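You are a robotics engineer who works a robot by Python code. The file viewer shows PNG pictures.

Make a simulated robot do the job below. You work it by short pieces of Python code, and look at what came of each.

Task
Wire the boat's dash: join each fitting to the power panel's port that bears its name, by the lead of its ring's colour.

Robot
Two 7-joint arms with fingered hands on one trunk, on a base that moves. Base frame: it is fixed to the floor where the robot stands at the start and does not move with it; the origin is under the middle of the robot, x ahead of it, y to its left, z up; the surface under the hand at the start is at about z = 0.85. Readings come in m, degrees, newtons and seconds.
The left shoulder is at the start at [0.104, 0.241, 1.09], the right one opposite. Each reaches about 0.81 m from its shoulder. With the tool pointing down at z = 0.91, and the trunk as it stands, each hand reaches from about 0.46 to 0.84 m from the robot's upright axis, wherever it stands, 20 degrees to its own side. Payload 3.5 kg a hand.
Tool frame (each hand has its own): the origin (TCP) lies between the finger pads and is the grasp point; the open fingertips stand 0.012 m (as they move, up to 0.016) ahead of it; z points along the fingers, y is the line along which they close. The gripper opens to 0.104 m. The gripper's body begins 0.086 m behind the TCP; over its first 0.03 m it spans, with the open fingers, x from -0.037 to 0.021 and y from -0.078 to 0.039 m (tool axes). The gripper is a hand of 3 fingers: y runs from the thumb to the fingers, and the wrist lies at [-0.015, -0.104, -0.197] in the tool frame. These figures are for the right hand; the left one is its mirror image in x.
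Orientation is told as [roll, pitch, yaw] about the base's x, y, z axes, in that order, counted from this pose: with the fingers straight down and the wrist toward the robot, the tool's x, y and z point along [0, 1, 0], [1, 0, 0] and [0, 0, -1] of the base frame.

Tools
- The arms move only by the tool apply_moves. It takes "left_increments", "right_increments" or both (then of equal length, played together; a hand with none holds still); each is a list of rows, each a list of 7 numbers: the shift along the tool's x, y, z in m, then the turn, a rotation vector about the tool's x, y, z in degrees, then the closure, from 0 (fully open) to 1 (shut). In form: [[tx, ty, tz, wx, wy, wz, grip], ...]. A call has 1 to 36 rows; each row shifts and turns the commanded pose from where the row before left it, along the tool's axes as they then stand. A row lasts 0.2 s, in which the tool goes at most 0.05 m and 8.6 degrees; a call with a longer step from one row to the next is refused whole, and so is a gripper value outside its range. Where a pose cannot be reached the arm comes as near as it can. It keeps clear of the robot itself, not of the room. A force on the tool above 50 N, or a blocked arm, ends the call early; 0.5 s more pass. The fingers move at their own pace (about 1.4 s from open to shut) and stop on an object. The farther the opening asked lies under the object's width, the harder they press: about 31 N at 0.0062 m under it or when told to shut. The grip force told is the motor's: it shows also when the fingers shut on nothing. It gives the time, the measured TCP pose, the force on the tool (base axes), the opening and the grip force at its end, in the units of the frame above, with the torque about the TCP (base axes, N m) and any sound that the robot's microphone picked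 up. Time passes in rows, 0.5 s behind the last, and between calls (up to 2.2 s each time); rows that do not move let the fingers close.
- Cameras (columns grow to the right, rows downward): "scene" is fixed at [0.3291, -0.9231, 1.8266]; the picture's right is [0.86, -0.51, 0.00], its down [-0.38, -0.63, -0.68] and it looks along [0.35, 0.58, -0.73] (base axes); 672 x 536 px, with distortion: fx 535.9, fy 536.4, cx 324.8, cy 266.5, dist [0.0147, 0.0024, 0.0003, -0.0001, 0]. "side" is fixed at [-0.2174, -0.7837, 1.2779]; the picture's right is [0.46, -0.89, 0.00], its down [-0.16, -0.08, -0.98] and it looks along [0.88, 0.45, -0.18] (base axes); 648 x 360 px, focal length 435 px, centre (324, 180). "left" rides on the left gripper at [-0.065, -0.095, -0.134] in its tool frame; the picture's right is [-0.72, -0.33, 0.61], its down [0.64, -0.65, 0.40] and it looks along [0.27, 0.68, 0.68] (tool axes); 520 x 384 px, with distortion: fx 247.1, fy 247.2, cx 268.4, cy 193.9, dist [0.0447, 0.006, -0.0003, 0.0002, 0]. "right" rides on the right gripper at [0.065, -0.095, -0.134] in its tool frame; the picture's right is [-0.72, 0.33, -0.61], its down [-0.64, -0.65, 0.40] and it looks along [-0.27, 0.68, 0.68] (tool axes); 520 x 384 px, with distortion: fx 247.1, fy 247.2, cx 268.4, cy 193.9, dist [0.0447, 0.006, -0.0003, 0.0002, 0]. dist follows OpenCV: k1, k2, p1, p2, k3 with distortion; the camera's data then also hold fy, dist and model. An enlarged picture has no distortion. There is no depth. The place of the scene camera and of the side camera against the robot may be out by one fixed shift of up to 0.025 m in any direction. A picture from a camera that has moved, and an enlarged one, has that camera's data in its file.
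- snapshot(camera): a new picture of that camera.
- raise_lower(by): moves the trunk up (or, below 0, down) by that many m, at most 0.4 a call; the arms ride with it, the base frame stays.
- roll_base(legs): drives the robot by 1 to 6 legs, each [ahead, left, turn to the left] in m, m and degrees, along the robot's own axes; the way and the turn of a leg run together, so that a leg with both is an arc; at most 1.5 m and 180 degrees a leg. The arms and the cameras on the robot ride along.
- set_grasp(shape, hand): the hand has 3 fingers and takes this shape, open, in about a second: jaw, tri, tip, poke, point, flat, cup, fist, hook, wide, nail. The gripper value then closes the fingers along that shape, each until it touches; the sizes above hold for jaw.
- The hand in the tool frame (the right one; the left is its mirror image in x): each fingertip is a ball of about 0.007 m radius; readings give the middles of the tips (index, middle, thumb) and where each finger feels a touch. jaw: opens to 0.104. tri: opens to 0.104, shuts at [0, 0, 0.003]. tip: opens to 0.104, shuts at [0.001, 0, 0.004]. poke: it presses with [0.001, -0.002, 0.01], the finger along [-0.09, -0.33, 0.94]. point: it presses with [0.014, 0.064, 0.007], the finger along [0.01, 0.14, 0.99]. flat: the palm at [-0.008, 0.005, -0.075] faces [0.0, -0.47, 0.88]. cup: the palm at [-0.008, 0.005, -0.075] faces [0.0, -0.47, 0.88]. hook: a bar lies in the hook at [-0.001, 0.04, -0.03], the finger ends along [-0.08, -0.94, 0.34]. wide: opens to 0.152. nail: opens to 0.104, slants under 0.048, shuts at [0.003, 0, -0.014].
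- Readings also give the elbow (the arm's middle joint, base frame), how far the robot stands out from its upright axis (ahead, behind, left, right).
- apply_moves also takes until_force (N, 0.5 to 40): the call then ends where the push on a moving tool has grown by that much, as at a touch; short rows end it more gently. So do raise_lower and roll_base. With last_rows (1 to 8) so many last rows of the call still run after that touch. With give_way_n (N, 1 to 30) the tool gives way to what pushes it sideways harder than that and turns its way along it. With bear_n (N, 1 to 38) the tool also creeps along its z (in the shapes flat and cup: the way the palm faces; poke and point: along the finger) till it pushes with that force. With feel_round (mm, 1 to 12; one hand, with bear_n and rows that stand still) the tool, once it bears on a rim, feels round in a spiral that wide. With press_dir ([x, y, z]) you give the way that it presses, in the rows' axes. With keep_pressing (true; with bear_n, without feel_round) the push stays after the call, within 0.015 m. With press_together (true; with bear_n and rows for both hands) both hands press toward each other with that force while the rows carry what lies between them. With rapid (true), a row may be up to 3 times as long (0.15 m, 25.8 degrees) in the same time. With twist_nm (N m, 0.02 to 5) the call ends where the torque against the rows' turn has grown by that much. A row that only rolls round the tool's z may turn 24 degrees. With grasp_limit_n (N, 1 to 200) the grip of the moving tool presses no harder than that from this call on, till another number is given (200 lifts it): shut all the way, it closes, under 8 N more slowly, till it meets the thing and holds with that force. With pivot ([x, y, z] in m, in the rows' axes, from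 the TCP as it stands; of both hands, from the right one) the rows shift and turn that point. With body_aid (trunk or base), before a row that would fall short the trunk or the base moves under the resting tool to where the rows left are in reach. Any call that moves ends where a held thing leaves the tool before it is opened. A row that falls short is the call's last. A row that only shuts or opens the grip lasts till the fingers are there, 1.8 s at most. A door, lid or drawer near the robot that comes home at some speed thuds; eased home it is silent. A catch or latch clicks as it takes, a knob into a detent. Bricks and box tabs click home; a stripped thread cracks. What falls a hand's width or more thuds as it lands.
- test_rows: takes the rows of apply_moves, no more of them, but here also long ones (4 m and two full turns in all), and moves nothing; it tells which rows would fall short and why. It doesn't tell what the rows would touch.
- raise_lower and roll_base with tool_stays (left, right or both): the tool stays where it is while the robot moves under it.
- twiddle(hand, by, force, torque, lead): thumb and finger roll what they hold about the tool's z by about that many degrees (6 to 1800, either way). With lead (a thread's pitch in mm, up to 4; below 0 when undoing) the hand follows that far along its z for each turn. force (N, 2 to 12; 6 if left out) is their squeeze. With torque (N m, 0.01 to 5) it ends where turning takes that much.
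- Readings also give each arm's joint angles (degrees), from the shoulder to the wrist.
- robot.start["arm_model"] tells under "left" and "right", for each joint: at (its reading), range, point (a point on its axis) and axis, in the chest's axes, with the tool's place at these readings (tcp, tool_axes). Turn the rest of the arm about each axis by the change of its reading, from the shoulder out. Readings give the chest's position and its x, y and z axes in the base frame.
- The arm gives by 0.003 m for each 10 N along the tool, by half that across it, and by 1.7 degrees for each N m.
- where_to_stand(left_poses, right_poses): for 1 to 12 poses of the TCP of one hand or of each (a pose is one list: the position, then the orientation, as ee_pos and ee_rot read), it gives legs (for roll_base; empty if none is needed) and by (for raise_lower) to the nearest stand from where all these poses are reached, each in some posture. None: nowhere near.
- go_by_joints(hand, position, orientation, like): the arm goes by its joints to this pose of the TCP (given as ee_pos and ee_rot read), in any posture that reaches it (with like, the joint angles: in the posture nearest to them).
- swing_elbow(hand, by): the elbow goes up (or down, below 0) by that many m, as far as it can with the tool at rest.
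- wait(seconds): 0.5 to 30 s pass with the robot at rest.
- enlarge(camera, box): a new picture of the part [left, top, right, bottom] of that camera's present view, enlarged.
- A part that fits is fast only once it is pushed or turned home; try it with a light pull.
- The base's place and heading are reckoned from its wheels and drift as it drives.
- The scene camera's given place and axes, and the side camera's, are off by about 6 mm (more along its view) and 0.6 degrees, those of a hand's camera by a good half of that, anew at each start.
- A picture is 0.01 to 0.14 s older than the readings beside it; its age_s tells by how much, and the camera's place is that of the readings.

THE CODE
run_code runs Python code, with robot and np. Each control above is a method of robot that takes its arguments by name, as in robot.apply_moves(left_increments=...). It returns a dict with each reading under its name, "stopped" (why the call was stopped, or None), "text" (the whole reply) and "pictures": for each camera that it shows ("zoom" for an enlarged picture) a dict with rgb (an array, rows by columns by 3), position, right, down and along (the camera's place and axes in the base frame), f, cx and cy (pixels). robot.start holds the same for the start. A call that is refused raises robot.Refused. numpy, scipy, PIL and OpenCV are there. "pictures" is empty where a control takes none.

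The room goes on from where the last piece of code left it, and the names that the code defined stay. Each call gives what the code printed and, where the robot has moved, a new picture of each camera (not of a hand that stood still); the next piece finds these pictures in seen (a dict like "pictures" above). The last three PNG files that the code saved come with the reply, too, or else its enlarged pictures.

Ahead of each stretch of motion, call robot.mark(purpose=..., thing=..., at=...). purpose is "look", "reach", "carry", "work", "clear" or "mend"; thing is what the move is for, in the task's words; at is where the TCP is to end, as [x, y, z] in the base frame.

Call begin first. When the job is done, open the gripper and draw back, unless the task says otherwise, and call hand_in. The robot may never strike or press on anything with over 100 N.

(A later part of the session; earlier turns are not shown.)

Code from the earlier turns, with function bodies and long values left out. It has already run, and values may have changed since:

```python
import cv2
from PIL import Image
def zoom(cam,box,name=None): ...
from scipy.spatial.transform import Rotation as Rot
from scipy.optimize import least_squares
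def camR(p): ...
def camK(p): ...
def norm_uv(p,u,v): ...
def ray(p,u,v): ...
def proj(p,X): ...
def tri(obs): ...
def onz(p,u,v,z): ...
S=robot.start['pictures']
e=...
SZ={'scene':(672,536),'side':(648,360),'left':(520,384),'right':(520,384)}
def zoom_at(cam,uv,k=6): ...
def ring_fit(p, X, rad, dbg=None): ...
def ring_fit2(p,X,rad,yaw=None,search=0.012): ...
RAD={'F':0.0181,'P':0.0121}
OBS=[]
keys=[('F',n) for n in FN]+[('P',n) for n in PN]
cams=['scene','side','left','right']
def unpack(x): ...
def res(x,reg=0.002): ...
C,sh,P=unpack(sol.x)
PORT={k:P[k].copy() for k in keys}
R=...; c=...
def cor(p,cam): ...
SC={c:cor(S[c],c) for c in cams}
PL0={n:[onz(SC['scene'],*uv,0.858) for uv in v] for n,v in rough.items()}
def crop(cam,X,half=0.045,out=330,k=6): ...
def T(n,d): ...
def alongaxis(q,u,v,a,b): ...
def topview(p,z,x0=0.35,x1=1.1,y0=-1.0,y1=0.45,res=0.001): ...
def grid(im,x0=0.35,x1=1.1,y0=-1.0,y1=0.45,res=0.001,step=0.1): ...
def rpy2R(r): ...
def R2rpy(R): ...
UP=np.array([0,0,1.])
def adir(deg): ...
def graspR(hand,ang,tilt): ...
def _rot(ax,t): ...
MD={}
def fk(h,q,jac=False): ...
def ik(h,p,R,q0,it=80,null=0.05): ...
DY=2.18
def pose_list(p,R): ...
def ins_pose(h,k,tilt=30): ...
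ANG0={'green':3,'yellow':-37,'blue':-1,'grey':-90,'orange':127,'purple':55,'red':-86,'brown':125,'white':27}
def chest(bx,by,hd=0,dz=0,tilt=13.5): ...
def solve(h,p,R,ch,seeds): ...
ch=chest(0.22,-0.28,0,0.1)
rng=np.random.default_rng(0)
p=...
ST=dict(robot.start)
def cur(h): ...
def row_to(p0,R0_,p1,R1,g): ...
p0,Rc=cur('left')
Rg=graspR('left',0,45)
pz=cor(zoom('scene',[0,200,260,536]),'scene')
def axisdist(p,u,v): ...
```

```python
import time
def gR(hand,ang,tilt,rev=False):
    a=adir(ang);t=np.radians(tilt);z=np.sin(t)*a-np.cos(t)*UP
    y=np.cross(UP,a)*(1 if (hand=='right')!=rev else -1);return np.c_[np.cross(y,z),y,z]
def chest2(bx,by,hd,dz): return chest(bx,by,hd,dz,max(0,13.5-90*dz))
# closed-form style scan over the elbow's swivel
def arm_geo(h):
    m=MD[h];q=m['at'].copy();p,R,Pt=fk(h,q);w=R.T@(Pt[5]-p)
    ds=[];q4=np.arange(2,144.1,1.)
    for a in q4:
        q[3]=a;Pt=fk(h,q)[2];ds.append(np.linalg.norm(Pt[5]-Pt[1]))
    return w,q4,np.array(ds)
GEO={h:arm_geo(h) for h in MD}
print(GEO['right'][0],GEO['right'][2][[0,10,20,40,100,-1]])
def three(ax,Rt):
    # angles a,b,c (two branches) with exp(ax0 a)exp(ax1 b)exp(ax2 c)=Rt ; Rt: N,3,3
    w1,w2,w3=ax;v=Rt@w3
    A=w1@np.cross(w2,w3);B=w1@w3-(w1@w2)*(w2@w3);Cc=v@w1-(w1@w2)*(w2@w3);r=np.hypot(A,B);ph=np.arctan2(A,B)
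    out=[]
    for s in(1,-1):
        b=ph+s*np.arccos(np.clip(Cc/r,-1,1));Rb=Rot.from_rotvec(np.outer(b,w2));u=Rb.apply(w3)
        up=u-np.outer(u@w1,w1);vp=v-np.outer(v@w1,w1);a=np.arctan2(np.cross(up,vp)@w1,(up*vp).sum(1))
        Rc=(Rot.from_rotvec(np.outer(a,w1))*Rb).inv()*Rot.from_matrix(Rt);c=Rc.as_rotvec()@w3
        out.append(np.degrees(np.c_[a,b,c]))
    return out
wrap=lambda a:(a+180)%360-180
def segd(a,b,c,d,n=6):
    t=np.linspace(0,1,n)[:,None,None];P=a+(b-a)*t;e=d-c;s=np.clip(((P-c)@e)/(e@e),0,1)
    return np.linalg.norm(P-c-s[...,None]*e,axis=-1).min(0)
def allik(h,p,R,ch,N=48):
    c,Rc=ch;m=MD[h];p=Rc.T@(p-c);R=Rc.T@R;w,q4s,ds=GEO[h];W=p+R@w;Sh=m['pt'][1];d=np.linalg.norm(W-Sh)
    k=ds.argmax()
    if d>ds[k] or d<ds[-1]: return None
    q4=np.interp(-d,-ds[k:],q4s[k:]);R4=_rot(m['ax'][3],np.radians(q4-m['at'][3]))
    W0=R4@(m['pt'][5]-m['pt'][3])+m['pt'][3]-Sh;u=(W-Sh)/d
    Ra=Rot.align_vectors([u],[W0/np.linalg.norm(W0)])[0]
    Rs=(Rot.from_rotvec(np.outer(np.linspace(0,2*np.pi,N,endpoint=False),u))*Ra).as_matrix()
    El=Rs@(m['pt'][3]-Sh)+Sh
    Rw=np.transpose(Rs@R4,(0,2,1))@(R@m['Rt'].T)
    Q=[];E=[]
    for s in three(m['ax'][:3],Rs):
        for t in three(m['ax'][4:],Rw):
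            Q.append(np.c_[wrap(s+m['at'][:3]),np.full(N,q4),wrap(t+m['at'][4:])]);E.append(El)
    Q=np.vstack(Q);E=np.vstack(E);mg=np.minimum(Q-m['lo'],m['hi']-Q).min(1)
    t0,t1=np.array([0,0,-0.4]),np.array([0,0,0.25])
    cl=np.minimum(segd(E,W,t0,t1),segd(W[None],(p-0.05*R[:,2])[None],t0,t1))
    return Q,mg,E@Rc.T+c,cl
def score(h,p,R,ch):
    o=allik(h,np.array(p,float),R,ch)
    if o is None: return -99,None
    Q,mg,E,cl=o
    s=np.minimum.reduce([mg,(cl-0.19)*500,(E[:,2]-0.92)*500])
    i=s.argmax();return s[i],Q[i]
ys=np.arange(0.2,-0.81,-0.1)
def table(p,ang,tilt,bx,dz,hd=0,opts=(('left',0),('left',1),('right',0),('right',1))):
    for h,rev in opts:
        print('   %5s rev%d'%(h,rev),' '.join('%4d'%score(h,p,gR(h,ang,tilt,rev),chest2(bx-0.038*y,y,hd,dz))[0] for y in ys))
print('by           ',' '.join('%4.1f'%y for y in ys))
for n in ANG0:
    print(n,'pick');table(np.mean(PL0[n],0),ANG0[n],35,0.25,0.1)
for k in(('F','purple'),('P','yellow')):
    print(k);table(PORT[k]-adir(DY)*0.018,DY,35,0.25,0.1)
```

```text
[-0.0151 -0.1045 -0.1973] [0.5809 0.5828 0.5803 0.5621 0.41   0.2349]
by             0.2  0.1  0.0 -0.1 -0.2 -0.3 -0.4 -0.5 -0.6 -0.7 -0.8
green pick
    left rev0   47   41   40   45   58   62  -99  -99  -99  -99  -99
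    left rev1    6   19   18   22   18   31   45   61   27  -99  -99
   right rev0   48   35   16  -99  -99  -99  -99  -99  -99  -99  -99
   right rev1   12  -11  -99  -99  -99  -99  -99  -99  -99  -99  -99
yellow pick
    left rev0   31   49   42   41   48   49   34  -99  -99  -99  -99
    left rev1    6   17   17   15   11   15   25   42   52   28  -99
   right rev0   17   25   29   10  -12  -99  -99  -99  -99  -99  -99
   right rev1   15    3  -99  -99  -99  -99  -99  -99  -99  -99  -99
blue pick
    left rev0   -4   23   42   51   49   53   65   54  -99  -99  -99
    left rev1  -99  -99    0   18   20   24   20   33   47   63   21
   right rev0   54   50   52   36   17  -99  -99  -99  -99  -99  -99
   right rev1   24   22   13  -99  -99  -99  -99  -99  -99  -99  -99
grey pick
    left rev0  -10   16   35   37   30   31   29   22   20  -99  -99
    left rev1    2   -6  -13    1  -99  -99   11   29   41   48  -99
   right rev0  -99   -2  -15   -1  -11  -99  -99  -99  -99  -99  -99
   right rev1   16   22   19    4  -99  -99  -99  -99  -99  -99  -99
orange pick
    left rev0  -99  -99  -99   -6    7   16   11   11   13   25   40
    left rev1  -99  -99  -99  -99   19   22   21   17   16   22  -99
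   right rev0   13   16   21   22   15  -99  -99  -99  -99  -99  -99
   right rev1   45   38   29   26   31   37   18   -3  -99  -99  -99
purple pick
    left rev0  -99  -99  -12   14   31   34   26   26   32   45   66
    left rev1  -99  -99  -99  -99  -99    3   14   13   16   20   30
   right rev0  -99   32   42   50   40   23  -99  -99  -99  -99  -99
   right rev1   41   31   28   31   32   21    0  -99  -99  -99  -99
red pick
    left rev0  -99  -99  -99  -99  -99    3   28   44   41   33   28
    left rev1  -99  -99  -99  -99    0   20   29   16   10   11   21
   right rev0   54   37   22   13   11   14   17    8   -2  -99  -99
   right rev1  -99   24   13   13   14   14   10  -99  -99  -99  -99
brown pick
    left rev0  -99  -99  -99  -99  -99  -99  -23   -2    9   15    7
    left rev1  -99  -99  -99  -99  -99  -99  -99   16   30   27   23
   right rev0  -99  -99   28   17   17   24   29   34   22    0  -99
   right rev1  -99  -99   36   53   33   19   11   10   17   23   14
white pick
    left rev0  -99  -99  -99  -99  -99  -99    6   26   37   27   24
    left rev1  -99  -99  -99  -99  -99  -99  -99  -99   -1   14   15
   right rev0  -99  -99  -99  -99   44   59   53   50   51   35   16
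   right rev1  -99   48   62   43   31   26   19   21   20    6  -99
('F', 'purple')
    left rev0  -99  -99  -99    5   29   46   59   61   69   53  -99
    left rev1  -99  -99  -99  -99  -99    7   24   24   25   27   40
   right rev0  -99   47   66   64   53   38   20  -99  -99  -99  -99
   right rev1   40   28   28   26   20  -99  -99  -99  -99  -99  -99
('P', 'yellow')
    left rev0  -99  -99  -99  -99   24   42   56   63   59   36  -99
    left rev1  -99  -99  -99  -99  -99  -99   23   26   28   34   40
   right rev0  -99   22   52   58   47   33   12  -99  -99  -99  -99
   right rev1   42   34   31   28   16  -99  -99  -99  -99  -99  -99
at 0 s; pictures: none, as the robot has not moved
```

```python
from scipy.optimize import minimize
from scipy.ndimage import gaussian_filter
RB=0.0077;LB=0.014;RP=0.0027;LP=0.009;LC=0.010
def pdir(yaw,pitch): 
    return np.array([np.cos(np.radians(yaw))*np.cos(np.radians(pitch)),np.sin(np.radians(yaw))*np.cos(np.radians(pitch)),np.sin(np.radians(pitch))])
def prep(p):
    if '_R' not in p: p['_R']=camR(p)
    return p
def pj(p,X):
    Xc=(X-p['position'])@prep(p)['_R'].T;xn=Xc[...,0]/Xc[...,2];yn=Xc[...,1]/Xc[...,2]
    if p.get('dist') is not None:
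        d=p['dist'];r2=xn**2+yn**2;k=1+d[0]*r2+d[1]*r2**2
        xn,yn=xn*k+2*d[2]*xn*yn+d[3]*(r2+2*xn**2),yn*k+d[2]*(r2+2*yn**2)+2*d[3]*xn*yn
    return np.stack([xn*p['f']+p['cx'],yn*p.get('fy',p['f'])+p['cy']],-1)
def outline(p,c,a):
    v=p['position']-c;vp=v-(v@a)*a;D=np.linalg.norm(vp);e1=vp/D;e2=np.cross(a,e1);va=v@a
    X=[];Tn=[]
    def line(s0,r0,s1,r1,n):
        for sg in(1,-1):
            th=sg*np.arccos(max(r0,r1)/D);u=np.cos(th)*e1+np.sin(th)*e2
            t=(np.arange(n)+.5)/n;A=c+a*s0+u*r0;B=c+a*s1+u*r1
            X.append(A+np.outer(t,B-A));Tn.append(np.tile((B-A)/np.linalg.norm(B-A),(n,1)))
    def arc(s,r,t0,t1,n):
        th=np.linspace(t0,t1,n);X.append(c+a*s+r*(np.outer(np.cos(th),e1)+np.outer(np.sin(th),e2)));Tn.append(-np.outer(np.sin(th),e1)+np.outer(np.cos(th),e2))
    line(-LB+.001,RB,LB-.001,RB,24);k=np.arccos(RB/D)
    for sg in(1,-1):
        if va*sg>LB:
            arc(sg*LB,RB-.0003,k+.2,k+.9,4);arc(sg*LB,RB-.0003,-k-.9,-k-.2,4);arc(sg*LB,RB-.0003,-1.2,1.2,8)
        else: arc(sg*LB,RB-.0003,-k+.25,k-.25,14)
    hid=lambda sg:max(0,(LB-va*sg))/D*np.sqrt(RB**2-RP**2)
    s0=LB+hid(1)
    if s0<LB+LP-.004: line(s0,RP,LB+LP-.003,RP,5)
    s0=LB+hid(-1)
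    if s0<LB+LC-.002: line(-s0,0.0041-(s0-LB)*.14,-LB-LC,0.0027,7)
    X=np.vstack(X);Tn=np.vstack(Tn);uv=pj(p,X);t=pj(p,X+Tn*1e-4)-uv;t/=np.linalg.norm(t,axis=1)[:,None]+1e-12
    return uv,np.c_[-t[:,1],t[:,0]]
def grads(p,sig):
    key='_g%.2f'%sig
    if key not in p:
        lab=cv2.cvtColor(p['rgb'],cv2.COLOR_RGB2LAB).astype(np.float32)*np.array([1,2,2],np.float32)
        g=cv2.GaussianBlur(lab,(0,0),sig)
        p[key]=np.dstack([cv2.Sobel(g,cv2.CV_32F,1,0,ksize=3),cv2.Sobel(g,cv2.CV_32F,0,1,ksize=3)])/8*sig*2.5
    return p[key]
def escore(ps,c,a,sig_m):
    s=0
    for p in ps:
        if '_ppm' not in p: p['_ppm']=p['f']/np.linalg.norm(c-p['position'])
        G=grads(p,max(1.0,round(sig_m*p['_ppm'],1)));uv,n=outline(p,c,a);u=(uv-.5).astype(np.float32)
        H,W=G.shape[:2];x=np.clip(u[:,0],0,W-1.01);y=np.clip(u[:,1],0,H-1.01);i=x.astype(int);j=y.astype(int);fx=(x-i)[:,None];fy=(y-j)[:,None]
        g=G[j,i]*(1-fx)*(1-fy)+G[j,i+1]*fx*(1-fy)+G[j+1,i]*(1-fx)*fy+G[j+1,i+1]*fx*fy
        gn=np.linalg.norm(g[:,:3]*n[:,:1]+g[:,3:]*n[:,1:],axis=1);gt=np.linalg.norm(-g[:,:3]*n[:,1:]+g[:,3:]*n[:,:1],axis=1)
        m=np.maximum(gn-gt,0)*((x>0)&(x<W-1.02)&(y>0)&(y<H-1.02));s+=np.mean(m/(m+40))
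    return s/len(ps)
def fit_plug(ps,c,yaw,pitch=0,free='xyw',rng_=0.004,nstart=150,rang=10):
    idx=['xyzwp'.index(k) for k in free];x0=np.r_[c,yaw,pitch];sc=np.array([.001,.001,.001,3,3])
    def f(d,sg):
        x=x0.copy();x[idx]+=d*sc[idx];return -escore(ps,x[:3],pdir(x[3],x[4]),sg)
    rg=np.random.default_rng(1);lim=np.array([rng_*1e3]*3+[rang/3]*2)[idx]
    D=np.vstack([np.zeros(len(idx)),rg.uniform(-1,1,(nstart,len(idx)))*lim]);v=[f(d,0.0009) for d in D];best=None
    for i in np.argsort(v)[:4]:
        d=D[i]
        for sg,st in((0.0007,.8),(0.0003,.3)):
            r=minimize(f,d,args=(sg,),method='Nelder-Mead',options=dict(initial_simplex=np.vstack([d,d+st*np.eye(len(idx))]),xatol=.03,fatol=1e-4,maxfev=250));d=r.x
        if best is None or r.fun<best[0]: best=(r.fun,d)
    x=x0.copy();x[idx]+=best[1]*sc[idx];return x,-best[0]
def view(p,x,half=0.035,out=260,extra=()):
    c=x[:3];uv=pj(p,c);z=(c-p['position'])@p['_R'][2];s=out/(2*half*p['f']/z)
    M=np.array([[s,0,out/2-s*uv[0]+(s-1)/2],[0,s,out/2-s*uv[1]+(s-1)/2]]);im=cv2.warpAffine(p['rgb'],M,(out,out),flags=cv2.INTER_CUBIC)
    o,_=outline(p,c,pdir(x[3],x[4]))
    for u in(o-uv)*s+out/2-.5: cv2.circle(im,(int(u[0]*16),int(u[1]*16)),12,(0,255,255),-1,cv2.LINE_AA,4)
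    for X in extra:
        u=(pj(p,np.array(X))-uv)*s+out/2-.5;cv2.drawMarker(im,(int(round(u[0])),int(round(u[1]))),(255,0,255),cv2.MARKER_CROSS,9,1)
    return im
def sheet(ims,n,name='sheet.png'):
    ims=list(ims)
    while len(ims)%n: ims.append(np.zeros_like(ims[0]))
    Image.fromarray(np.vstack([np.hstack(ims[i:i+n]) for i in range(0,len(ims),n)])).save(name)
PL={};ims=[];t=time.time()
for n in PL0:
    ps=[cor(zoom_at(c,proj(SC[c],np.mean(PL0[n],0))),c) for c in('scene','side')]
    for i,X in enumerate(PL0[n]):
        x,s=fit_plug(ps[:1],np.r_[X[:2],0.856],ANG0[n],rng_=0.005)
        x,s=fit_plug(ps,x[:3],x[3],free='xyzw',rng_=0.001,nstart=10,rang=2)
        PL[(n,i)]=x;print(n,i,x,round(s,2));ims+=[view(p,x,out=200) for p in ps]
sheet(ims,8);print(time.time()-t)
```

```text
green 0 [0.77   0.2139 0.8551 5.7923 0.    ] 0.42
green 1 [0.772  0.17   0.8551 2.8867 0.    ] 0.42
yellow 0 [  0.7067   0.0721   0.8562 -37.1884   0.    ] 0.51
yellow 1 [  0.6771   0.0419   0.8558 -38.6229   0.    ] 0.55
blue 0 [ 0.8094 -0.0081  0.8549 -6.1762  0.    ] 0.43
blue 1 [ 0.8044 -0.0519  0.8551 -6.0035  0.    ] 0.44
grey 0 [  0.5506  -0.0888   0.8559 -85.536    0.    ] 0.41
grey 1 [  0.5062  -0.0915   0.8558 -85.6222   0.    ] 0.41
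orange 0 [  0.6276  -0.1378   0.8558 127.0164   0.    ] 0.51
orange 1 [  0.5934  -0.165    0.8557 127.723    0.    ] 0.5
purple 0 [ 0.7456 -0.1708  0.8554 50.8199  0.    ] 0.47
purple 1 [ 0.7808 -0.1978  0.8559 51.7424  0.    ] 0.46
red 0 [  0.671   -0.4947   0.8556 -80.428    0.    ] 0.48
red 1 [  0.6249  -0.4999   0.8558 -79.6408   0.    ] 0.47
brown 0 [  0.562   -0.5152   0.8552 123.1638   0.    ] 0.33
brown 1 [  0.5249  -0.5397   0.8558 121.6682   0.    ] 0.31
white 0 [ 0.755  -0.5725  0.8556 29.8736  0.    ] 0.52
white 1 [ 0.7755 -0.6108  0.8556 28.6016  0.    ] 0.52
46.75396108627319
at 0 s; pictures: sheet.png
```

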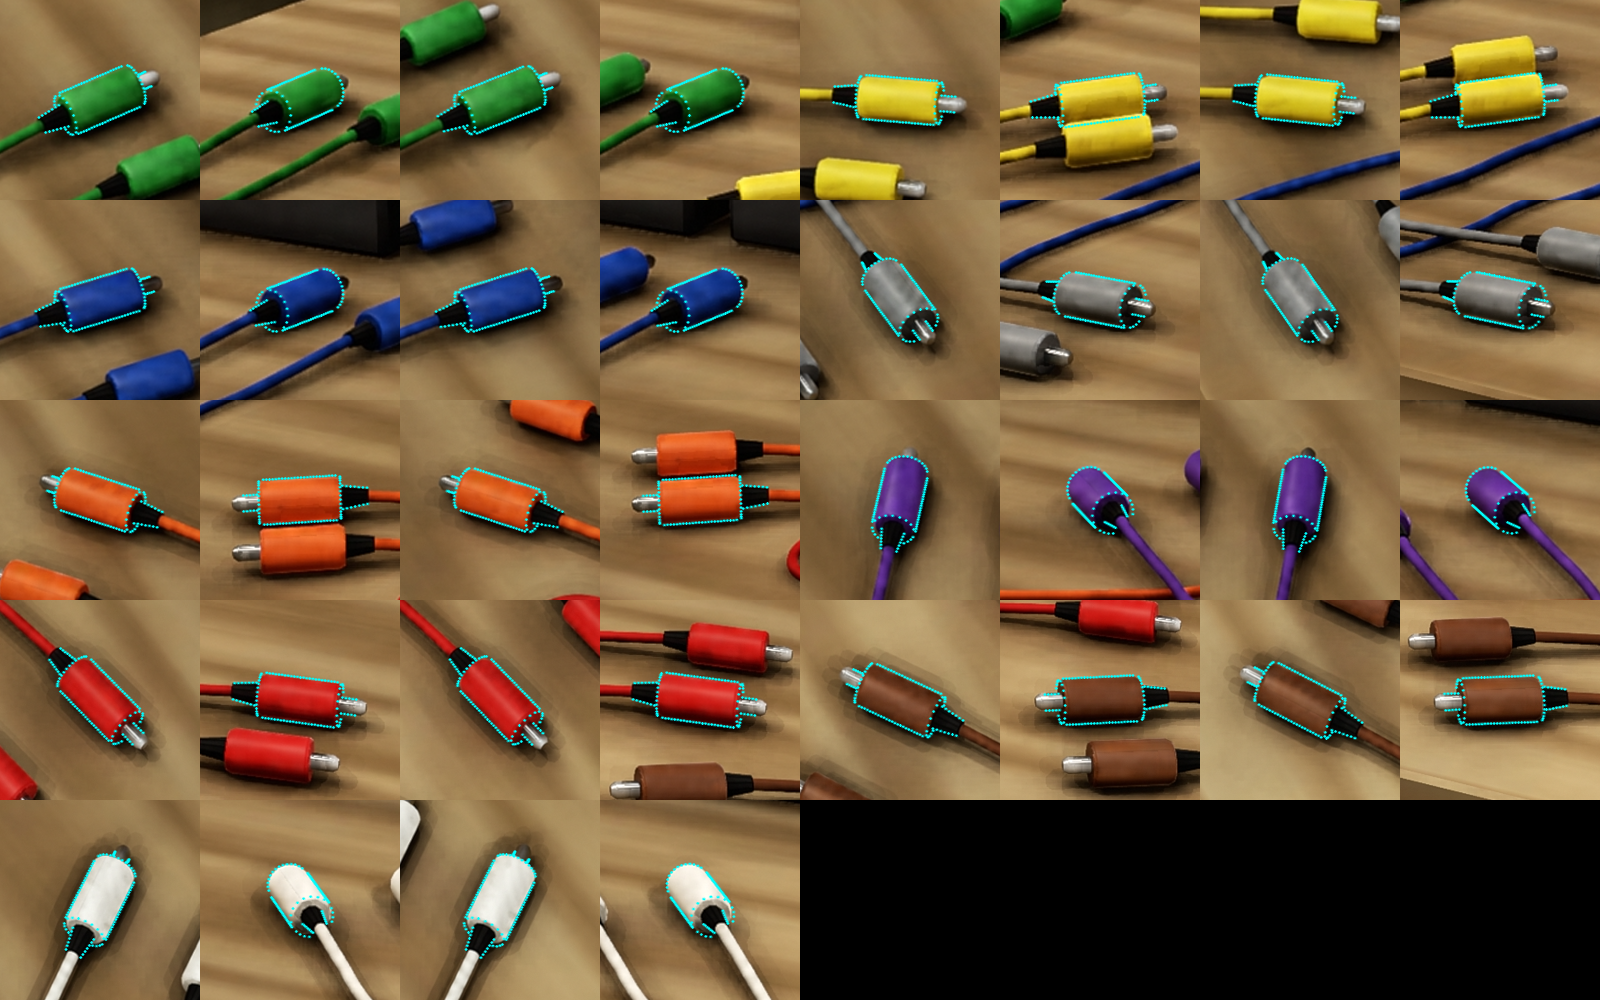

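```python
def best(h,p,R,ch):
    o=allik(h,np.array(p,float),R,ch,72)
    if o is None: return 'none'
    Q,mg,E,cl=o;s=np.minimum.reduce([mg,(cl-0.19)*500,(E[:,2]-0.92)*500]);s=np.where(Q[:,5]<0,s,s-0.01);i=s.argmax()
    return '%3d q%s el%s cl%.2f'%(s[i],Q[i].round().astype(int),E[i].round(2),cl[i])
for n,i,h in(('red',0,'right'),('red',1,'right'),('orange',1,'left'),('orange',1,'right'),('brown',0,'right'),('grey',0,'left'),('grey',1,'left')):
    x=PL[(n,i)]
    for dz in(0.1,0.15):
        for tilt in(22,35):
            print(n,i,h,dz,tilt,best(h,x[:3],gR(h,x[3],tilt),chest2(0.265,-0.26,2,dz)))
```

```text
red 0 right 0.1 22  10 q[  98   46 -131  133   25  -82   91] el[ 0.55 -0.69  1.19] cl0.34
red 0 right 0.1 35  13 q[  97   34 -133  130   29  -95   93] el[ 0.59 -0.64  1.19] cl0.31
red 0 right 0.15 22  22 q[  80   45 -123  121   19  -78   86] el[ 0.52 -0.69  1.19] cl0.35
red 0 right 0.15 35  23 q[ 10  27 -40 118 -20 -92  21] el[ 0.37 -0.62  0.97] cl0.32
red 1 right 0.1 22   1 q[ 104   42 -143  142   21  -86  102] el[ 0.56 -0.68  1.21] cl0.30
red 1 right 0.1 35   5 q[  98   32 -139  139   27 -101  101] el[ 0.59 -0.63  1.19] cl0.27
red 1 right 0.15 22  14 q[  83   46 -131  130   14  -83   93] el[ 0.52 -0.69  1.2 ] cl0.32
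red 1 right 0.15 35  17 q[  9  36 -49 126 -19 -96  30] el[ 0.36 -0.66  0.99] cl0.29
orange 1 left 0.1 22  17 q[ 102   -6 -126  109   82  -95  143] el[ 0.6  -0.06  1.21] cl0.27
orange 1 left 0.1 35  12 q[  98  -11 -127   97   89 -102  130] el[ 0.6  -0.09  1.2 ] cl0.29
orange 1 left 0.15 22  18 q[  87   -4 -127   98   73  -95  137] el[ 0.58 -0.05  1.21] cl0.28
orange 1 left 0.15 35  12 q[  83  -10 -127   85   79 -102  123] el[ 0.57 -0.08  1.19] cl0.31
orange 1 right 0.1 22  10 q[  76  -13  -93   53  110 -103 -155] el[ 0.59 -0.39  1.1 ] cl0.33
orange 1 right 0.1 35  13 q[ 75  -9 -93  50 -62 101  14] el[ 0.59 -0.41  1.09] cl0.34
orange 1 right 0.15 22  -4 q[ 65 -27 -92  17 -81 106   3] el[ 0.52 -0.33  1.14] cl0.26
orange 1 right 0.15 35 none
brown 0 right 0.1 22  25 q[  95   51 -119  107  -66   90   12] el[ 0.54 -0.71  1.18] cl0.41
brown 0 right 0.1 35  24 q[  94   51 -122   99  -57   91   -4] el[ 0.54 -0.71  1.17] cl0.42
brown 0 right 0.15 22  26 q[  82   44 -118   94  -69   88    6] el[ 0.53 -0.68  1.2 ] cl0.41
brown 0 right 0.15 35  23 q[  83   43 -123   85  -57   89  -12] el[ 0.53 -0.68  1.2 ] cl0.42
grey 0 left 0.1 22  32 q[  69   50  -88  111  112  -82 -130] el[0.49 0.2  1.1 ] cl0.34
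grey 0 left 0.1 35  34 q[ 60  55 -79 109 -64  80  36] el[0.46 0.22 1.09] cl0.34
grey 0 left 0.15 22  40 q[  71   44 -103   98  -64   74   39] el[0.49 0.18 1.16] cl0.34
grey 0 left 0.15 35  44 q[  69   48 -103   96  -56   71   22] el[0.47 0.2  1.16] cl0.35
grey 1 left 0.1 22  22 q[  77   54 -100  121  112  -73 -127] el[0.49 0.22 1.13] cl0.30
grey 1 left 0.1 35  24 q[  66   60  -90  119  116  -71 -143] el[0.45 0.24 1.11] cl0.31
grey 1 left 0.15 22  35 q[  68   49 -101  109  111  -71 -135] el[0.47 0.2  1.15] cl0.30
grey 1 left 0.15 35  37 q[ 58  54 -92 106 -65  71  29] el[0.44 0.21 1.14] cl0.31
at 0 s; pictures: none, as the robot has not moved
```

```python
LOG=[]
def upd(r,show=True):
    for k,v in r.items():
        if k not in('pictures',): ST[k]=v
    LOG.append({k:v for k,v in r.items() if k!='pictures'})
    if show: print(r['text'])
    return r
robot.mark(purpose='reach',thing='red lead',at=[0.671,-0.495,0.856])
upd(robot.set_grasp(shape='tip',hand='right'),False)
upd(robot.set_grasp(shape='tip',hand='left'),False)
r=upd(robot.raise_lower(by=0.12))
```

```text
time: 3.8
left_ee_pos: [0.5611, 0.0941, 1.4145]
left_ee_rot: [0.0, -0.1, 0.0]
left_wrist_force: [0.0, 0.9, -0.6]
left_torque: [0.01, 0.03, -0.02]
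left_opening: 0.104
left_grip_force: 0.0
left_shape: tip
left_fingertips: [[-0.0006, 0.0574, 0.0021], [0.0089, -0.0037, -0.047], [-0.0002, -0.0594, 0.0014]]
left_joint angles: [130.5, -4.9, -35.5, 30.2, 38.0, -110.9, 23.0]
left_elbow: [0.2986, 0.1949, 1.3977]
right_ee_pos: [0.4078, -0.3373, 1.5413]
right_ee_rot: [0.0, -5.8, -0.1]
right_wrist_force: [0.8, -0.5, -0.2]
right_torque: [0.01, 0.02, -0.02]
right_opening: 0.1036
right_grip_force: 0.0
right_shape: tip
right_fingertips: [[0.0009, 0.0583, 0.002], [-0.0093, -0.0029, -0.0469], [-0.0006, -0.0605, 0.0027]]
right_joint angles: [163.1, 27.8, -87.6, 34.2, -89.2, 114.6, -172.9]
right_elbow: [0.1745, -0.3555, 1.4682]
trunk travel left (down, up): [-0.308, 0.446]
robot x, y, heading: [0.0007, 0.0008, 0.2]
stands out: [0.628, 0.24, 0.299, 0.421]
chest position: [0.0437, 0.0004, 1.2139]
chest axes: [[0.9926, 0.0, -0.1214], [0.0, 1.0, -0.0001], [0.1214, 0.0001, 0.9926]]
the right hand was carried 0.067 m aside
at 4 s; pictures: scene, right, left, side
```

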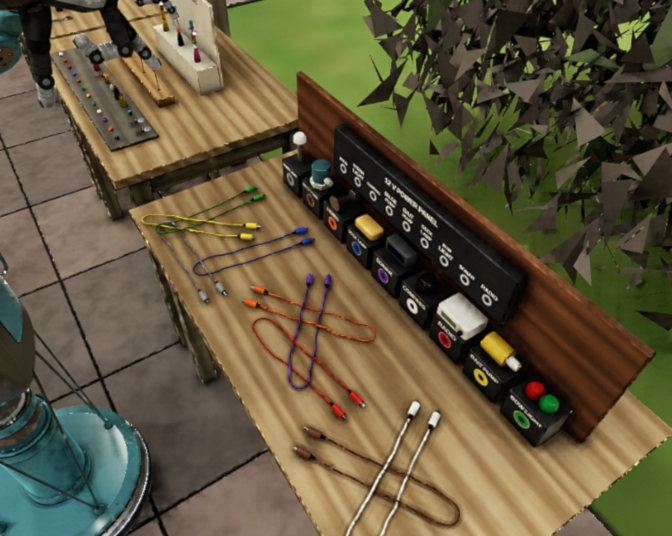

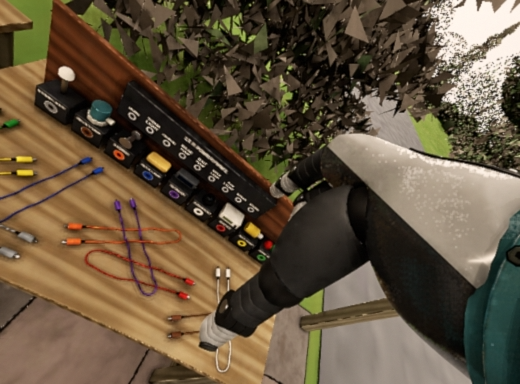

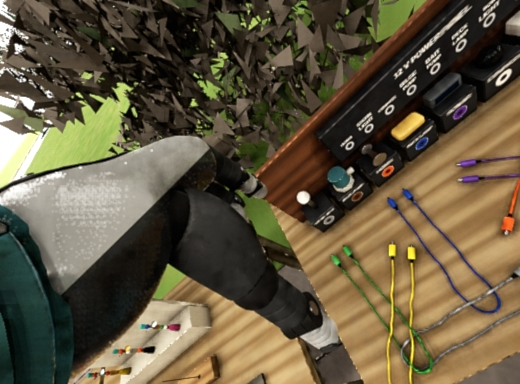

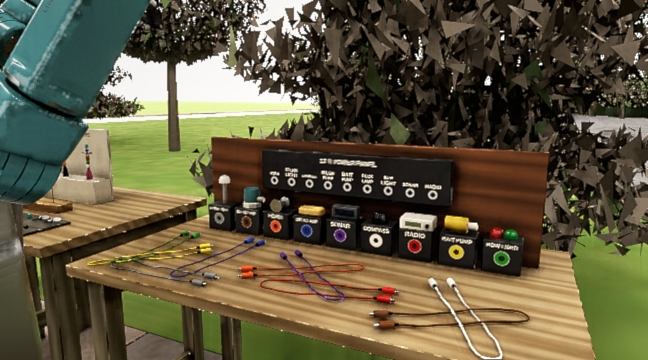

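```python
def chest2(bx,by,hd,dz): return chest(bx,by,hd,dz,max(0,13.5-54.3*dz))
# running calibration.  Frame = the odometry frame of the latest stand.
PICS=[]   # dict(cam,stand,pos,R,obs=[(key index,xy)],f)
for cam in cams:
    PICS.append(dict(cam=cam,stand=0,pos=np.array(S[cam]['position']),R=camR(S[cam]),f=S[cam]['f'],obs=[(keys.index((k,n)),xy) for c,k,n,xy in OBS if c==cam]))
STAND=0
CAL=dict(dash=np.array([0.8861,-0.2736,0.89,np.radians(2.18),0.1077,0.0618,0.05,0.0,0.1326]),
  scene=np.r_[C['scene'][0]+sh,C['scene'][1]],side=np.r_[C['side'][0]+sh,C['side'][1]],left=np.zeros(6),right=np.zeros(6),stands=[np.zeros(3)])
def dashpts(d):
    a=np.array([np.cos(d[3]),np.sin(d[3]),0]);l=np.array([-a[1],a[0],0]);i=(4-np.arange(9))[:,None]
    return np.vstack([d[:3]+i*d[4]*l,d[:3]+i*d[5]*l+d[6]*a+d[7]*l+d[8]*UP])
def Rz(t): return np.array([[np.cos(t),-np.sin(t),0],[np.sin(t),np.cos(t),0],[0,0,1.]])
PIV=np.array([0.8,-0.27,0])
def st_tf(s): return Rz(s[2]),PIV+np.r_[s[:2],0]-Rz(s[2])@PIV     # odometry of that stand -> world
def campose(cam,pos,R,c,s):
    if cam in('scene','side'): return pos+c[:3],R@Rot.from_rotvec(c[3:]).as_matrix().T
    Rs,ts=st_tf(s);return Rs@(pos+R.T@c[:3])+ts,Rot.from_rotvec(c[3:]).as_matrix()@R@Rs.T
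def calibrate(show=True,keep=60):
    global PORT,DY
    ns=len(CAL['stands']);pics=PICS[:2]+[p for p in PICS[2:] if p['obs']][-keep:]
    x0=np.r_[CAL['dash'],CAL['scene'],CAL['side'],CAL['left'],CAL['right'],np.concatenate(CAL['stands'][1:]+[np.zeros(0)])]
    def un(x): return x[:9],{c:x[9+6*i:15+6*i] for i,c in enumerate(cams)},[np.zeros(3)]+[x[33+3*i:36+3*i] for i in range(ns-1)]
    def pres(p,D,Cc,SS):
        pos,R=campose(p['cam'],p['pos'],p['R'],Cc[p['cam']],SS[p['stand']])
        Xc=(D[[o[0] for o in p['obs']]]-pos)@R.T;return (Xc[:,:2]/Xc[:,2:]-np.array([o[1] for o in p['obs']])),Xc
    d,Cc,SS=un(x0);D=dashpts(d)
    for p in pics:   # whitening: pixel noise plus a small pose noise per picture
        e,Xc=pres(p,D,Cc,SS);n=len(e);J=np.zeros((2*n,6))
        for i,(X,Y,Zc) in enumerate(Xc):
            A=np.array([[1/Zc,0,-X/Zc**2],[0,1/Zc,-Y/Zc**2]]);J[2*i:2*i+2]=np.c_[A*0.0003,A@np.array([[0,Zc,-Y],[-Zc,0,X],[Y,-X,0]])*np.radians(0.05)]
        Cv=np.diag(np.repeat((0.06/p['f'])**2+(0.00006/Xc[:,2])**2,2))+(J@J.T if p['cam'] in('left','right') else 0)
        p['W']=np.linalg.inv(np.linalg.cholesky(Cv))
    def res(x):
        d,Cc,SS=un(x);D=dashpts(d);r=[p['W']@pres(p,D,Cc,SS)[0].ravel() for p in pics]
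        a,b=Cc['scene'],Cc['side']
        r+=[(a[:3]-b[:3])/0.007,(a[:3]+b[:3])/2/0.014,a[3:]/0.008,b[3:]/0.008]
        for c in('left','right'): r+=[Cc[c][:3]/0.0028,Cc[c][3:]/0.0045]
        for i in range(1,ns): r.append((SS[i]-SS[i-1])/np.array([.02,.02,.03]))
        return np.concatenate(r)
    s=least_squares(res,x0,x_scale=1e-3,loss='soft_l1',f_scale=2.5);d,Cc,SS=un(s.x)
    CAL.update(dash=d,stands=SS,**Cc);refresh()
    if show:
        sd=np.sqrt(np.diag(np.linalg.inv(s.jac.T@s.jac)))
        print('cal: rms %.2f n %d'%(np.sqrt(np.mean(s.fun**2)),len(s.fun)),'dash',d,'sd',sd[:3]*1e3)
        for c in('left','right'): print('  ',c,Cc[c][:3]*1e3,np.degrees(Cc[c][3:]))
        print('   stand',SS[-1]*[1e3,1e3,57.3])
        D=dashpts(d)
        for p in pics[-4:]:
            e,Xc=pres(p,D,Cc,SS);m=e*Xc[:,2:]*1e3;print('   pic',p['cam'],len(e),'mean mm',m.mean(0).round(2),'sd',m.std(0).round(2),'dist',Xc[:,2].mean().round(2))
def w2o(X):
    Rs,ts=st_tf(CAL['stands'][STAND]);return (np.array(X)-ts)@Rs
def refresh():
    global PORT,DY
    D=w2o(dashpts(CAL['dash']));PORT={k:D[i] for i,k in enumerate(keys)};DY=np.degrees(CAL['dash'][3]-CAL['stands'][STAND][2])
def cor(p,cam):
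    q={k:v for k,v in p.items() if not k.startswith('_')};s=CAL['stands'][STAND];Rs,ts=st_tf(s)
    pos,R=campose(cam,np.array(p['position']),camR(p),CAL[cam],s)
    q['raw']=(np.array(p['position']),camR(p));q['position']=w2o(pos);q['right'],q['down'],q['along']=R@Rs;q['cam']=cam;return q
def snap(cam): return cor(robot.snapshot(camera=cam)['pictures'][cam],cam)
def inview(p,X,m=4):
    X=np.array(X);Xc=(X-p['position'])@camR(p).T
    if Xc[2]<0.03 or np.hypot(Xc[0],Xc[1])/Xc[2]>1.5: return None
    uv=pj(p,X);W,H=SZ[p['cam']];return uv if(m<uv[0]<W-m and m<uv[1]<H-m) else None
USED=set()
def rings(cam,search=0.008):
    b=snap(cam);obs=[];zs=[]
    for i,k in enumerate(keys):
        if k in USED: continue
        uv=inview(b,PORT[k])
        if uv is None: continue
        v=b['position']-PORT[k];dist=np.linalg.norm(v)
        if -v[0]/dist<0.25: continue
        p=None
        for z in zs:
            c=pj(z,PORT[k]);m=z['f']*0.03/((PORT[k]-z['position'])@z['_R'][2]);H,W=z['rgb'].shape[:2]
            if m<c[0]<W-m and m<c[1]<H-m: p=z
        if p is None: p=cor(zoom_at(cam,uv,float(np.clip(dist*12,2.5,6))),cam);zs.append(p)
        f=ring_fit2(p,PORT[k],RAD[k[0]],yaw=np.radians(DY),search=search)
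        if f is None or f['e']>1.6e-4 or f['ell']>3e-4 or abs(f['rad']/RAD[k[0]]-1)>0.06: continue
        obs.append((i,norm_uv(p,*f['uv'])))
    if zs: PICS.append(dict(cam=cam,stand=STAND,pos=zs[0]['raw'][0],R=zs[0]['raw'][1],f=b['f'],obs=obs))
    return len(obs)
def blank(): Image.fromarray(np.zeros((8,8,3),np.uint8)).save('x.png')
t=time.time();calibrate()
print(rings('left'),rings('right'),time.time()-t);calibrate();print(time.time()-t)
blank()
```

```text
cal: rms 0.26 n 142 dash [ 0.8857 -0.2735  0.89    0.0382  0.1077  0.0618  0.0499  0.      0.1325] sd [4.3194 2.5977 4.8542]
   left [-0.3424  1.1853  0.1049] [ 0.2609  0.1317 -0.2019]
   right [1.1214 0.4034 0.0999] [ 0.1462  0.0268 -0.1215]
   stand [0. 0. 0.]
   pic scene 18 mean mm [-0.  0.] sd [0.04 0.04] dist 1.22
   pic side 18 mean mm [-0.  0.] sd [0.02 0.01] dist 1.26
   pic left 9 mean mm [-0.05  0.15] sd [0.03 0.03] dist 0.59
   pic right 14 mean mm [0.02 0.06] sd [0.03 0.02] dist 0.72
13 18 18.19415521621704
cal: rms 0.36 n 204 dash [ 0.8835 -0.2733  0.8912  0.0375  0.1073  0.0616  0.0498  0.      0.1321] sd [2.8954 2.4352 2.8611]
   left [-0.4957  1.3153 -0.4364] [ 0.2377  0.0711 -0.1666]
   right [-0.0588  1.7583  0.4031] [ 0.1021 -0.0202 -0.1262]
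   stand [0. 0. 0.]
   pic left 9 mean mm [0.53 0.85] sd [0.13 0.17] dist 0.58
   pic right 14 mean mm [-0.37 -0.2 ] sd [0.09 0.18] dist 0.72
   pic left 13 mean mm [-0.55 -0.88] sd [0.11 0.2 ] dist 0.64
   pic right 18 mean mm [0.57 0.22] sd [0.09 0.18] dist 0.88
18.271209478378296
at 4 s; pictures: x.png
```

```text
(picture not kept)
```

```python
TILT=35
def chnow(): return np.array(ST['chest position']),np.array(ST['chest axes']).T
def virt(p,R,stand):
    # a pose wanted at a future stand, expressed for the robot where it stands now
    bx,by,hd=stand;x,y,h=ST['robot x, y, heading'];Q=Rz(np.radians(h-hd))
    return Q@(np.array(p)-[bx,by,0])+[x,y,0],Q@R
STD=(0.265,-0.24,2.1)
x=PL[('red',0)]
for dzp in(0,0.07,0.15):
    p,R=virt(x[:3]+[0,0,dzp],gR('right',x[3],TILT),STD);print(p,R2rpy(R),best('right',p,R,chnow()))
    Q,mg,E,cl=allik('right',p,R,chnow(),36)
    for q,m,e in zip(Q,mg,E):
        if m>5 and q[5]<0: print('    ',q.round(),round(m),e.round(2))
q0=np.array(ST['right_joint angles']);q1=np.array([60,50,-100,125,10,-85,70.]);c,Rc=chnow()
q1,e=ik('right',Rc.T@(p-c),Rc.T@R,q1,null=0);print(q1,e)
for t in np.linspace(0,1,9):
    pp,RR,Pt=fk('right',q0+t*(q1-q0));print((Rc@pp+c).round(2),(Rc@Pt[3]+c).round(2))
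```

```text
[ 0.398  -0.2672  0.8556] [-35.      0.      7.672]  12 q[  92   40 -131  131   20  -97   89] el[ 0.31 -0.42  1.17] cl0.32
     [  96.   37. -136.  131.   22.  -96.   93.] 11 [ 0.32 -0.41  1.19]
     [  88.   43. -125.  131.   18.  -99.   84.] 13 [ 0.29 -0.43  1.16]
     [  77.   47. -113.  131.   13. -101.   75.] 13 [ 0.27 -0.44  1.12]
     [  64.   50.  -98.  131.    7. -103.   66.] 12 [ 0.24 -0.45  1.09]
     [  50.   50.  -83.  131.    2. -104.   56.] 11 [ 0.21 -0.45  1.06]
     [  37.   48.  -69.  131.   -4. -103.   46.] 12 [ 0.19 -0.44  1.02]
     [  26.   43.  -56.  131.  -10. -102.   37.] 13 [ 0.16 -0.43  0.99]
     [  17.   38.  -45.  131.  -15. -100.   27.] 13 [ 0.13 -0.41  0.97]
     [ 10.  31. -37. 131. -20. -97.  18.] 13 [ 0.1  -0.38  0.95]
     [  5.  24. -29. 131. -24. -94.  10.] 13 [ 0.08 -0.35  0.93]
     [  1.  16. -23. 131. -28. -90.   1.] 13 [ 0.06 -0.31  0.92]
     [ -2.   8. -18. 131. -31. -85.  -7.] 13 [ 0.04 -0.27  0.91]
     [ -5.  -1. -13. 131. -33. -80. -15.] 13 [ 0.03 -0.23  0.91]
     [ -6.  -9.  -8. 131. -35. -75. -23.] 13 [ 0.02 -0.19  0.92]
[ 0.398  -0.2672  0.9256] [-35.      0.      7.672]   3 q[ 115   35 -140  140   35  -93   96] el[ 0.31 -0.4   1.27] cl0.31
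[ 0.398  -0.2672  1.0056] [-35.      0.      7.672] none
Traceback (most recent call last):
  File "code21", line 12, in <module>
    Q,mg,E,cl=allik('right',p,R,chnow(),36)
    ^^^^^^^^^
TypeError: cannot unpack non-iterable NoneType object
at 4 s; pictures: none, as the robot has not moved
```

```python
def insR(h,tilt,rev,roll): return Rot.from_rotvec(adir(DY)*np.radians(roll)).as_matrix()@gR(h,DY,tilt,rev)
def task_path(h,x,key,tilt,rev,roll,n=7):
    pe=PORT[key]-adir(DY)*0.016;P=[(x[:3],gR(h,x[3],tilt,rev))]
    a=x[:3]+[0,0,0.06];b=pe-adir(DY)*0.03
    for t in np.linspace(0,1,n):
        ang=x[3]+t*(DY-x[3]);P.append((a+t*(b-a),Rot.from_rotvec(adir(ang)*np.radians(roll*t)).as_matrix()@gR(h,ang,tilt,rev)))
    P.append((pe,P[-1][1]));return P
def dp(h,P,ch,N=24,ret=False):
    val=None;back=[];Qs=[]
    for p,R in P:
        o=allik(h,p,R,ch,N)
        if o is None: return (-99,None) if ret else -99
        Q,mg,E,cl=o;s=np.minimum.reduce([mg,(cl-0.19)*500,(E[:,2]-0.93)*500]);k=s>-5
        if not k.any(): return (-9,None) if ret else -9
        Q=Q[k];s=s[k]
        if val is not None:
            d=np.abs(Q[:,None]-Qs[-1][None]).max(2);v=np.where(d<55,val[None]-d*0.001,-50);back.append(v.argmax(1));s=np.minimum(s,v.max(1))
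        val=s;Qs.append(Q)
    if not ret: return val.max()
    i=val.argmax();path=[Qs[-1][i]]
    for b,Q in zip(back[::-1],Qs[-2::-1]): i=b[i];path.append(Q[i])
    return val.max(),np.array(path[::-1])
TASKS=[('red',0,'F'),('red',1,'P'),('purple',0,'P'),('purple',1,'F'),('blue',1,'F'),('blue',0,'P'),('orange',1,'F'),('orange',0,'P'),('brown',0,'P'),('white',0,'F'),('white',1,'P'),('yellow',0,'P'),('green',1,'P'),('grey',0,'F'),('grey',1,'P')]
ys=np.arange(0.1,-0.61,-0.1);t=time.time()
print('                       ',' '.join('%4.1f'%y for y in ys))
for n,i,k in TASKS:
    for h in('left','right'):
        for rev in(0,1):
            v=[max(dp(h,task_path(h,PL[(n,i)],(k,n),35,rev,ro),chest2(0.255-0.038*(y+0.25),y,2.1,0.12)) for ro in(-25,0,25)) for y in ys]
            if max(v)>8: print('%7s%d->%s %5s rev%d'%(n,i,k,h,rev),' '.join('%4d'%a if a>0 else '   .' for a in v))
print(time.time()-t)
```

```text
0.1  0.0 -0.1 -0.2 -0.3 -0.4 -0.5 -0.6
    red0->F  left rev0    .    .    .    .    .   25   42   38
    red0->F  left rev1    .    .    .    .    .    .   11    7
    red0->F right rev0    .   18    8    5   10   16    9    .
    red0->F right rev1   21    8    9   10   12    8    .    .
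    red1->P  left rev0    .    .    .    .    .   24   41   41
    red1->P right rev0    .    .    0    .    2   11    5    .
    red1->P right rev1   19    7   11   11   12   13    .    .
 purple0->P  left rev0    .    .    .    .   15   17   18   26
 purple0->P  left rev1    .    .    .    .    .    .   14   14
 purple0->P right rev0    .   39   50   46   30    7    .    .
 purple0->P right rev1   17   15   21   16   11    .    .    .
 purple1->F  left rev0    .    .    9   29   34   25   24   30
 purple1->F  left rev1    .    .    .    .    .   10   10   12
 purple1->F right rev0   30   43   52   45   29    .    .    .
 purple1->F right rev1   26   22   17   14   16    .    .    .
   blue1->F  left rev0    .   15   35   46   50   61   52    .
   blue1->F  left rev1    .    .    0   19   17   16   25   37
   blue1->F right rev0   39   41   41   23    .    .    .    .
   blue1->F right rev1   16   14    .    .    .    .    .    .
   blue0->P  left rev0    .    .    .   21   39   53   30    .
   blue0->P  left rev1    .    .    .    .    2    9    9   17
   blue0->P right rev0   40   44   33   13    .    .    .    .
   blue0->P right rev1   15    8    .    .    .    .    .    .
 orange1->F  left rev0    .    .    .    2   11    9    7    7
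 orange1->F  left rev1    .    .    .    6   15   14   13   11
 orange1->F right rev0   14   18   25   23    1    .    .    .
 orange1->F right rev1   16   13   11    .    .    .    .    .
 orange0->P  left rev0    .    .    .    5   12   10    6    .
 orange0->P  left rev1    .    .    .    6   11    9   10    8
 orange0->P right rev0   14   20   23   14    .    .    .    .
 orange0->P right rev1    9    8    5    .    .    .    .    .
  brown0->P  left rev1    .    .    .    .    .    .   10   16
  brown0->P right rev0    .    6    6   14   22   19    .    .
  brown0->P right rev1    .   18   15    8    .    .    .    .
  white0->F  left rev0    .    .    .    .    .    6   26   29
  white0->F right rev0    .    .   24   45   52   42   34   14
  white0->F right rev1   46   36   26   17   12    7    .    .
  white1->P  left rev0    .    .    .    .    .    .   19   33
  white1->P right rev0    .    .    .   40   27    .    .    .
  white1->P right rev1   18   24    9    8    .    .    .    .
 yellow0->P  left rev0    .    .   11   33   40   28    .    .
 yellow0->P  left rev1    .    .    .    .    8   11   22   20
 yellow0->P right rev0   21   27    8    .    .    .    .    .
  green1->P  left rev0    .    .    .    1   28   11    .    .
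  green1->P  left rev1    .    .    .    .    .   11   15   26
  green1->P right rev0   16   22    .    .    .    .    .    .
   grey0->F  left rev0   14   34   35   29   30   23    .    .
   grey0->F  left rev1    .    .    .    .    .    6   23   10
   grey0->F right rev1   13    .    .    .    .    .    .    .
   grey1->P  left rev0    5   30   25   19   20   23   14   14
   grey1->P  left rev1    .    .    .    .    .    .   14   31
   grey1->P right rev1   17   16    2    .    .    .    .    .
29.272001266479492
at 4 s; pictures: none, as the robot has not moved
```

```python
pR=np.array([0.47,-0.29,1.06]);RR_=gR('right',20,35)
Q,mg,E,cl=allik('right',pR,RR_,chnow(),48)
k=(Q[:,5]>0)&(Q[:,4]<0);i=np.where(k)[0][np.argmin(np.abs(E[k][:,2]-1.13)+(mg[k]<10)*9)];print(Q[i].round(),mg[i],E[i])
q0=np.array(ST['right_joint angles']);c,Rc=chnow()
for t in np.linspace(0,1,6):
    pp,RR,Pt=fk('right',q0+t*(Q[i]-q0));print((Rc@pp+c).round(2),(Rc@Pt[3]+c).round(2))
assert mg[i]>10
robot.mark(purpose='reach',thing='purple lead',at=[float(v) for v in pR])
r=upd(robot.go_by_joints(hand='right',position=[float(v) for v in pR],orientation=[float(v) for v in R2rpy(RR_)],like=[float(v) for v in Q[i]]))
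print(rings('right'));calibrate()
blank()
```

```text
[ 49.  68. -26. 107. -67.  75.  87.] 37.357123428260294 [ 0.1643 -0.5159  1.1367]
[ 0.41 -0.34  1.54] [ 0.18 -0.36  1.47]
[ 0.52 -0.28  1.44] [ 0.25 -0.39  1.4 ]
[ 0.58 -0.26  1.34] [ 0.28 -0.43  1.31]
[ 0.59 -0.27  1.24] [ 0.27 -0.46  1.22]
[ 0.56 -0.29  1.14] [ 0.22 -0.49  1.16]
[ 0.47 -0.29  1.06] [ 0.16 -0.52  1.14]
time: 8.9
left_ee_pos: [0.5594, 0.0946, 1.4149]
left_ee_rot: [0.0, -0.2, 0.0]
left_wrist_force: [0.0, -0.9, -0.1]
left_torque: [-0.01, 0.0, -0.01]
left_opening: 0.104
left_grip_force: 0.2
left_shape: tip
left_fingertips: [[-0.0006, 0.0574, 0.0021], [0.0089, -0.0037, -0.047], [-0.0002, -0.0594, 0.0014]]
left_joint angles: [130.6, -5.1, -34.9, 30.0, 37.4, -110.9, 22.8]
left_elbow: [0.3007, 0.1978, 1.3965]
right_ee_pos: [0.4706, -0.289, 1.0604]
right_ee_rot: [-35.0, 0.0, 110.2]
right_wrist_force: [0.3, -0.7, -0.2]
right_torque: [0.0, 0.02, 0.0]
right_opening: 0.104
right_grip_force: 0.1
right_shape: tip
right_fingertips: [[0.0009, 0.0583, 0.002], [-0.0093, -0.0029, -0.0469], [-0.0006, -0.0605, 0.0027]]
right_joint angles: [49.7, 69.1, -28.0, 106.6, -66.2, 74.1, 86.2]
right_elbow: [0.163, -0.5161, 1.141]
trunk travel left (down, up): [-0.308, 0.446]
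robot x, y, heading: [0.0006, 0.0008, 0.2]
stands out: [0.627, 0.24, 0.299, 0.59]
chest position: [0.0449, 0.0002, 1.2142]
chest axes: [[0.9927, 0.0, -0.121], [0.0, 1.0, 0.0001], [0.121, -0.0001, 0.9927]]
2
cal: rms 0.41 n 208 dash [ 0.8883 -0.2743  0.8883  0.0373  0.1079  0.0619  0.0502  0.      0.1328] sd [1.1906 1.2687 2.1056]
   left [-2.4168 -0.578   1.7392] [ 0.2587  0.0233 -0.1872]
   right [ 2.0938 -0.2285  1.7103] [ 0.1697 -0.0153 -0.1077]
   stand [0. 0. 0.]
   pic right 14 mean mm [-0.66 -0.07] sd [0.11 0.18] dist 0.72
   pic left 13 mean mm [-0.69 -1.08] sd [0.1  0.22] dist 0.65
   pic right 18 mean mm [0.32 0.03] sd [0.06 0.14] dist 0.89
   pic right 2 mean mm [0.55 0.03] sd [0.12 0.04] dist 0.57
at 9 s; pictures: scene, right, side, x.png
```

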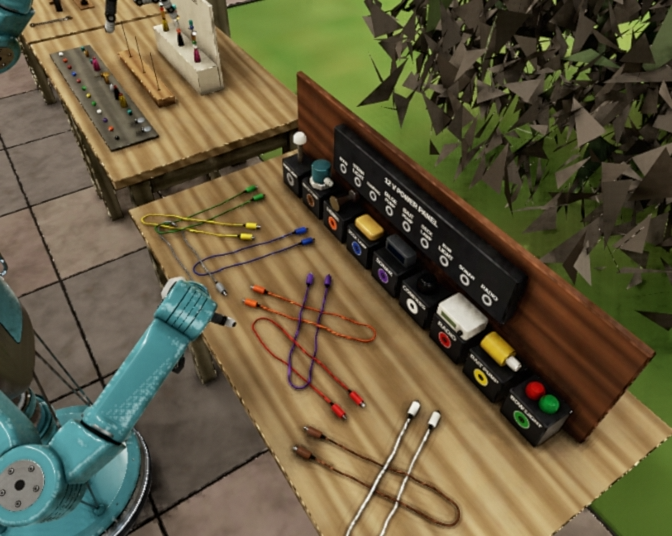

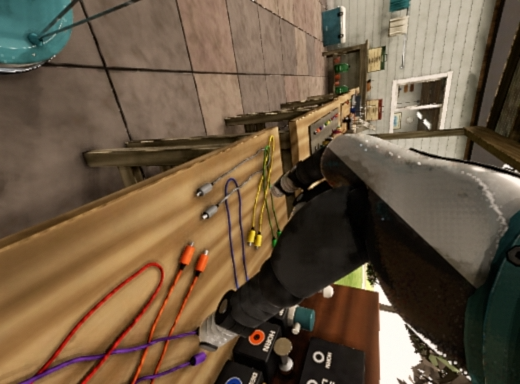

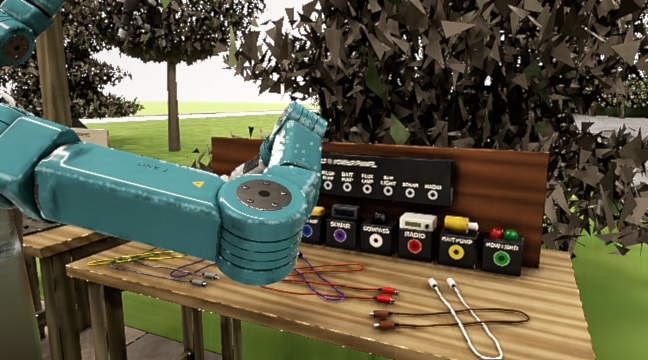

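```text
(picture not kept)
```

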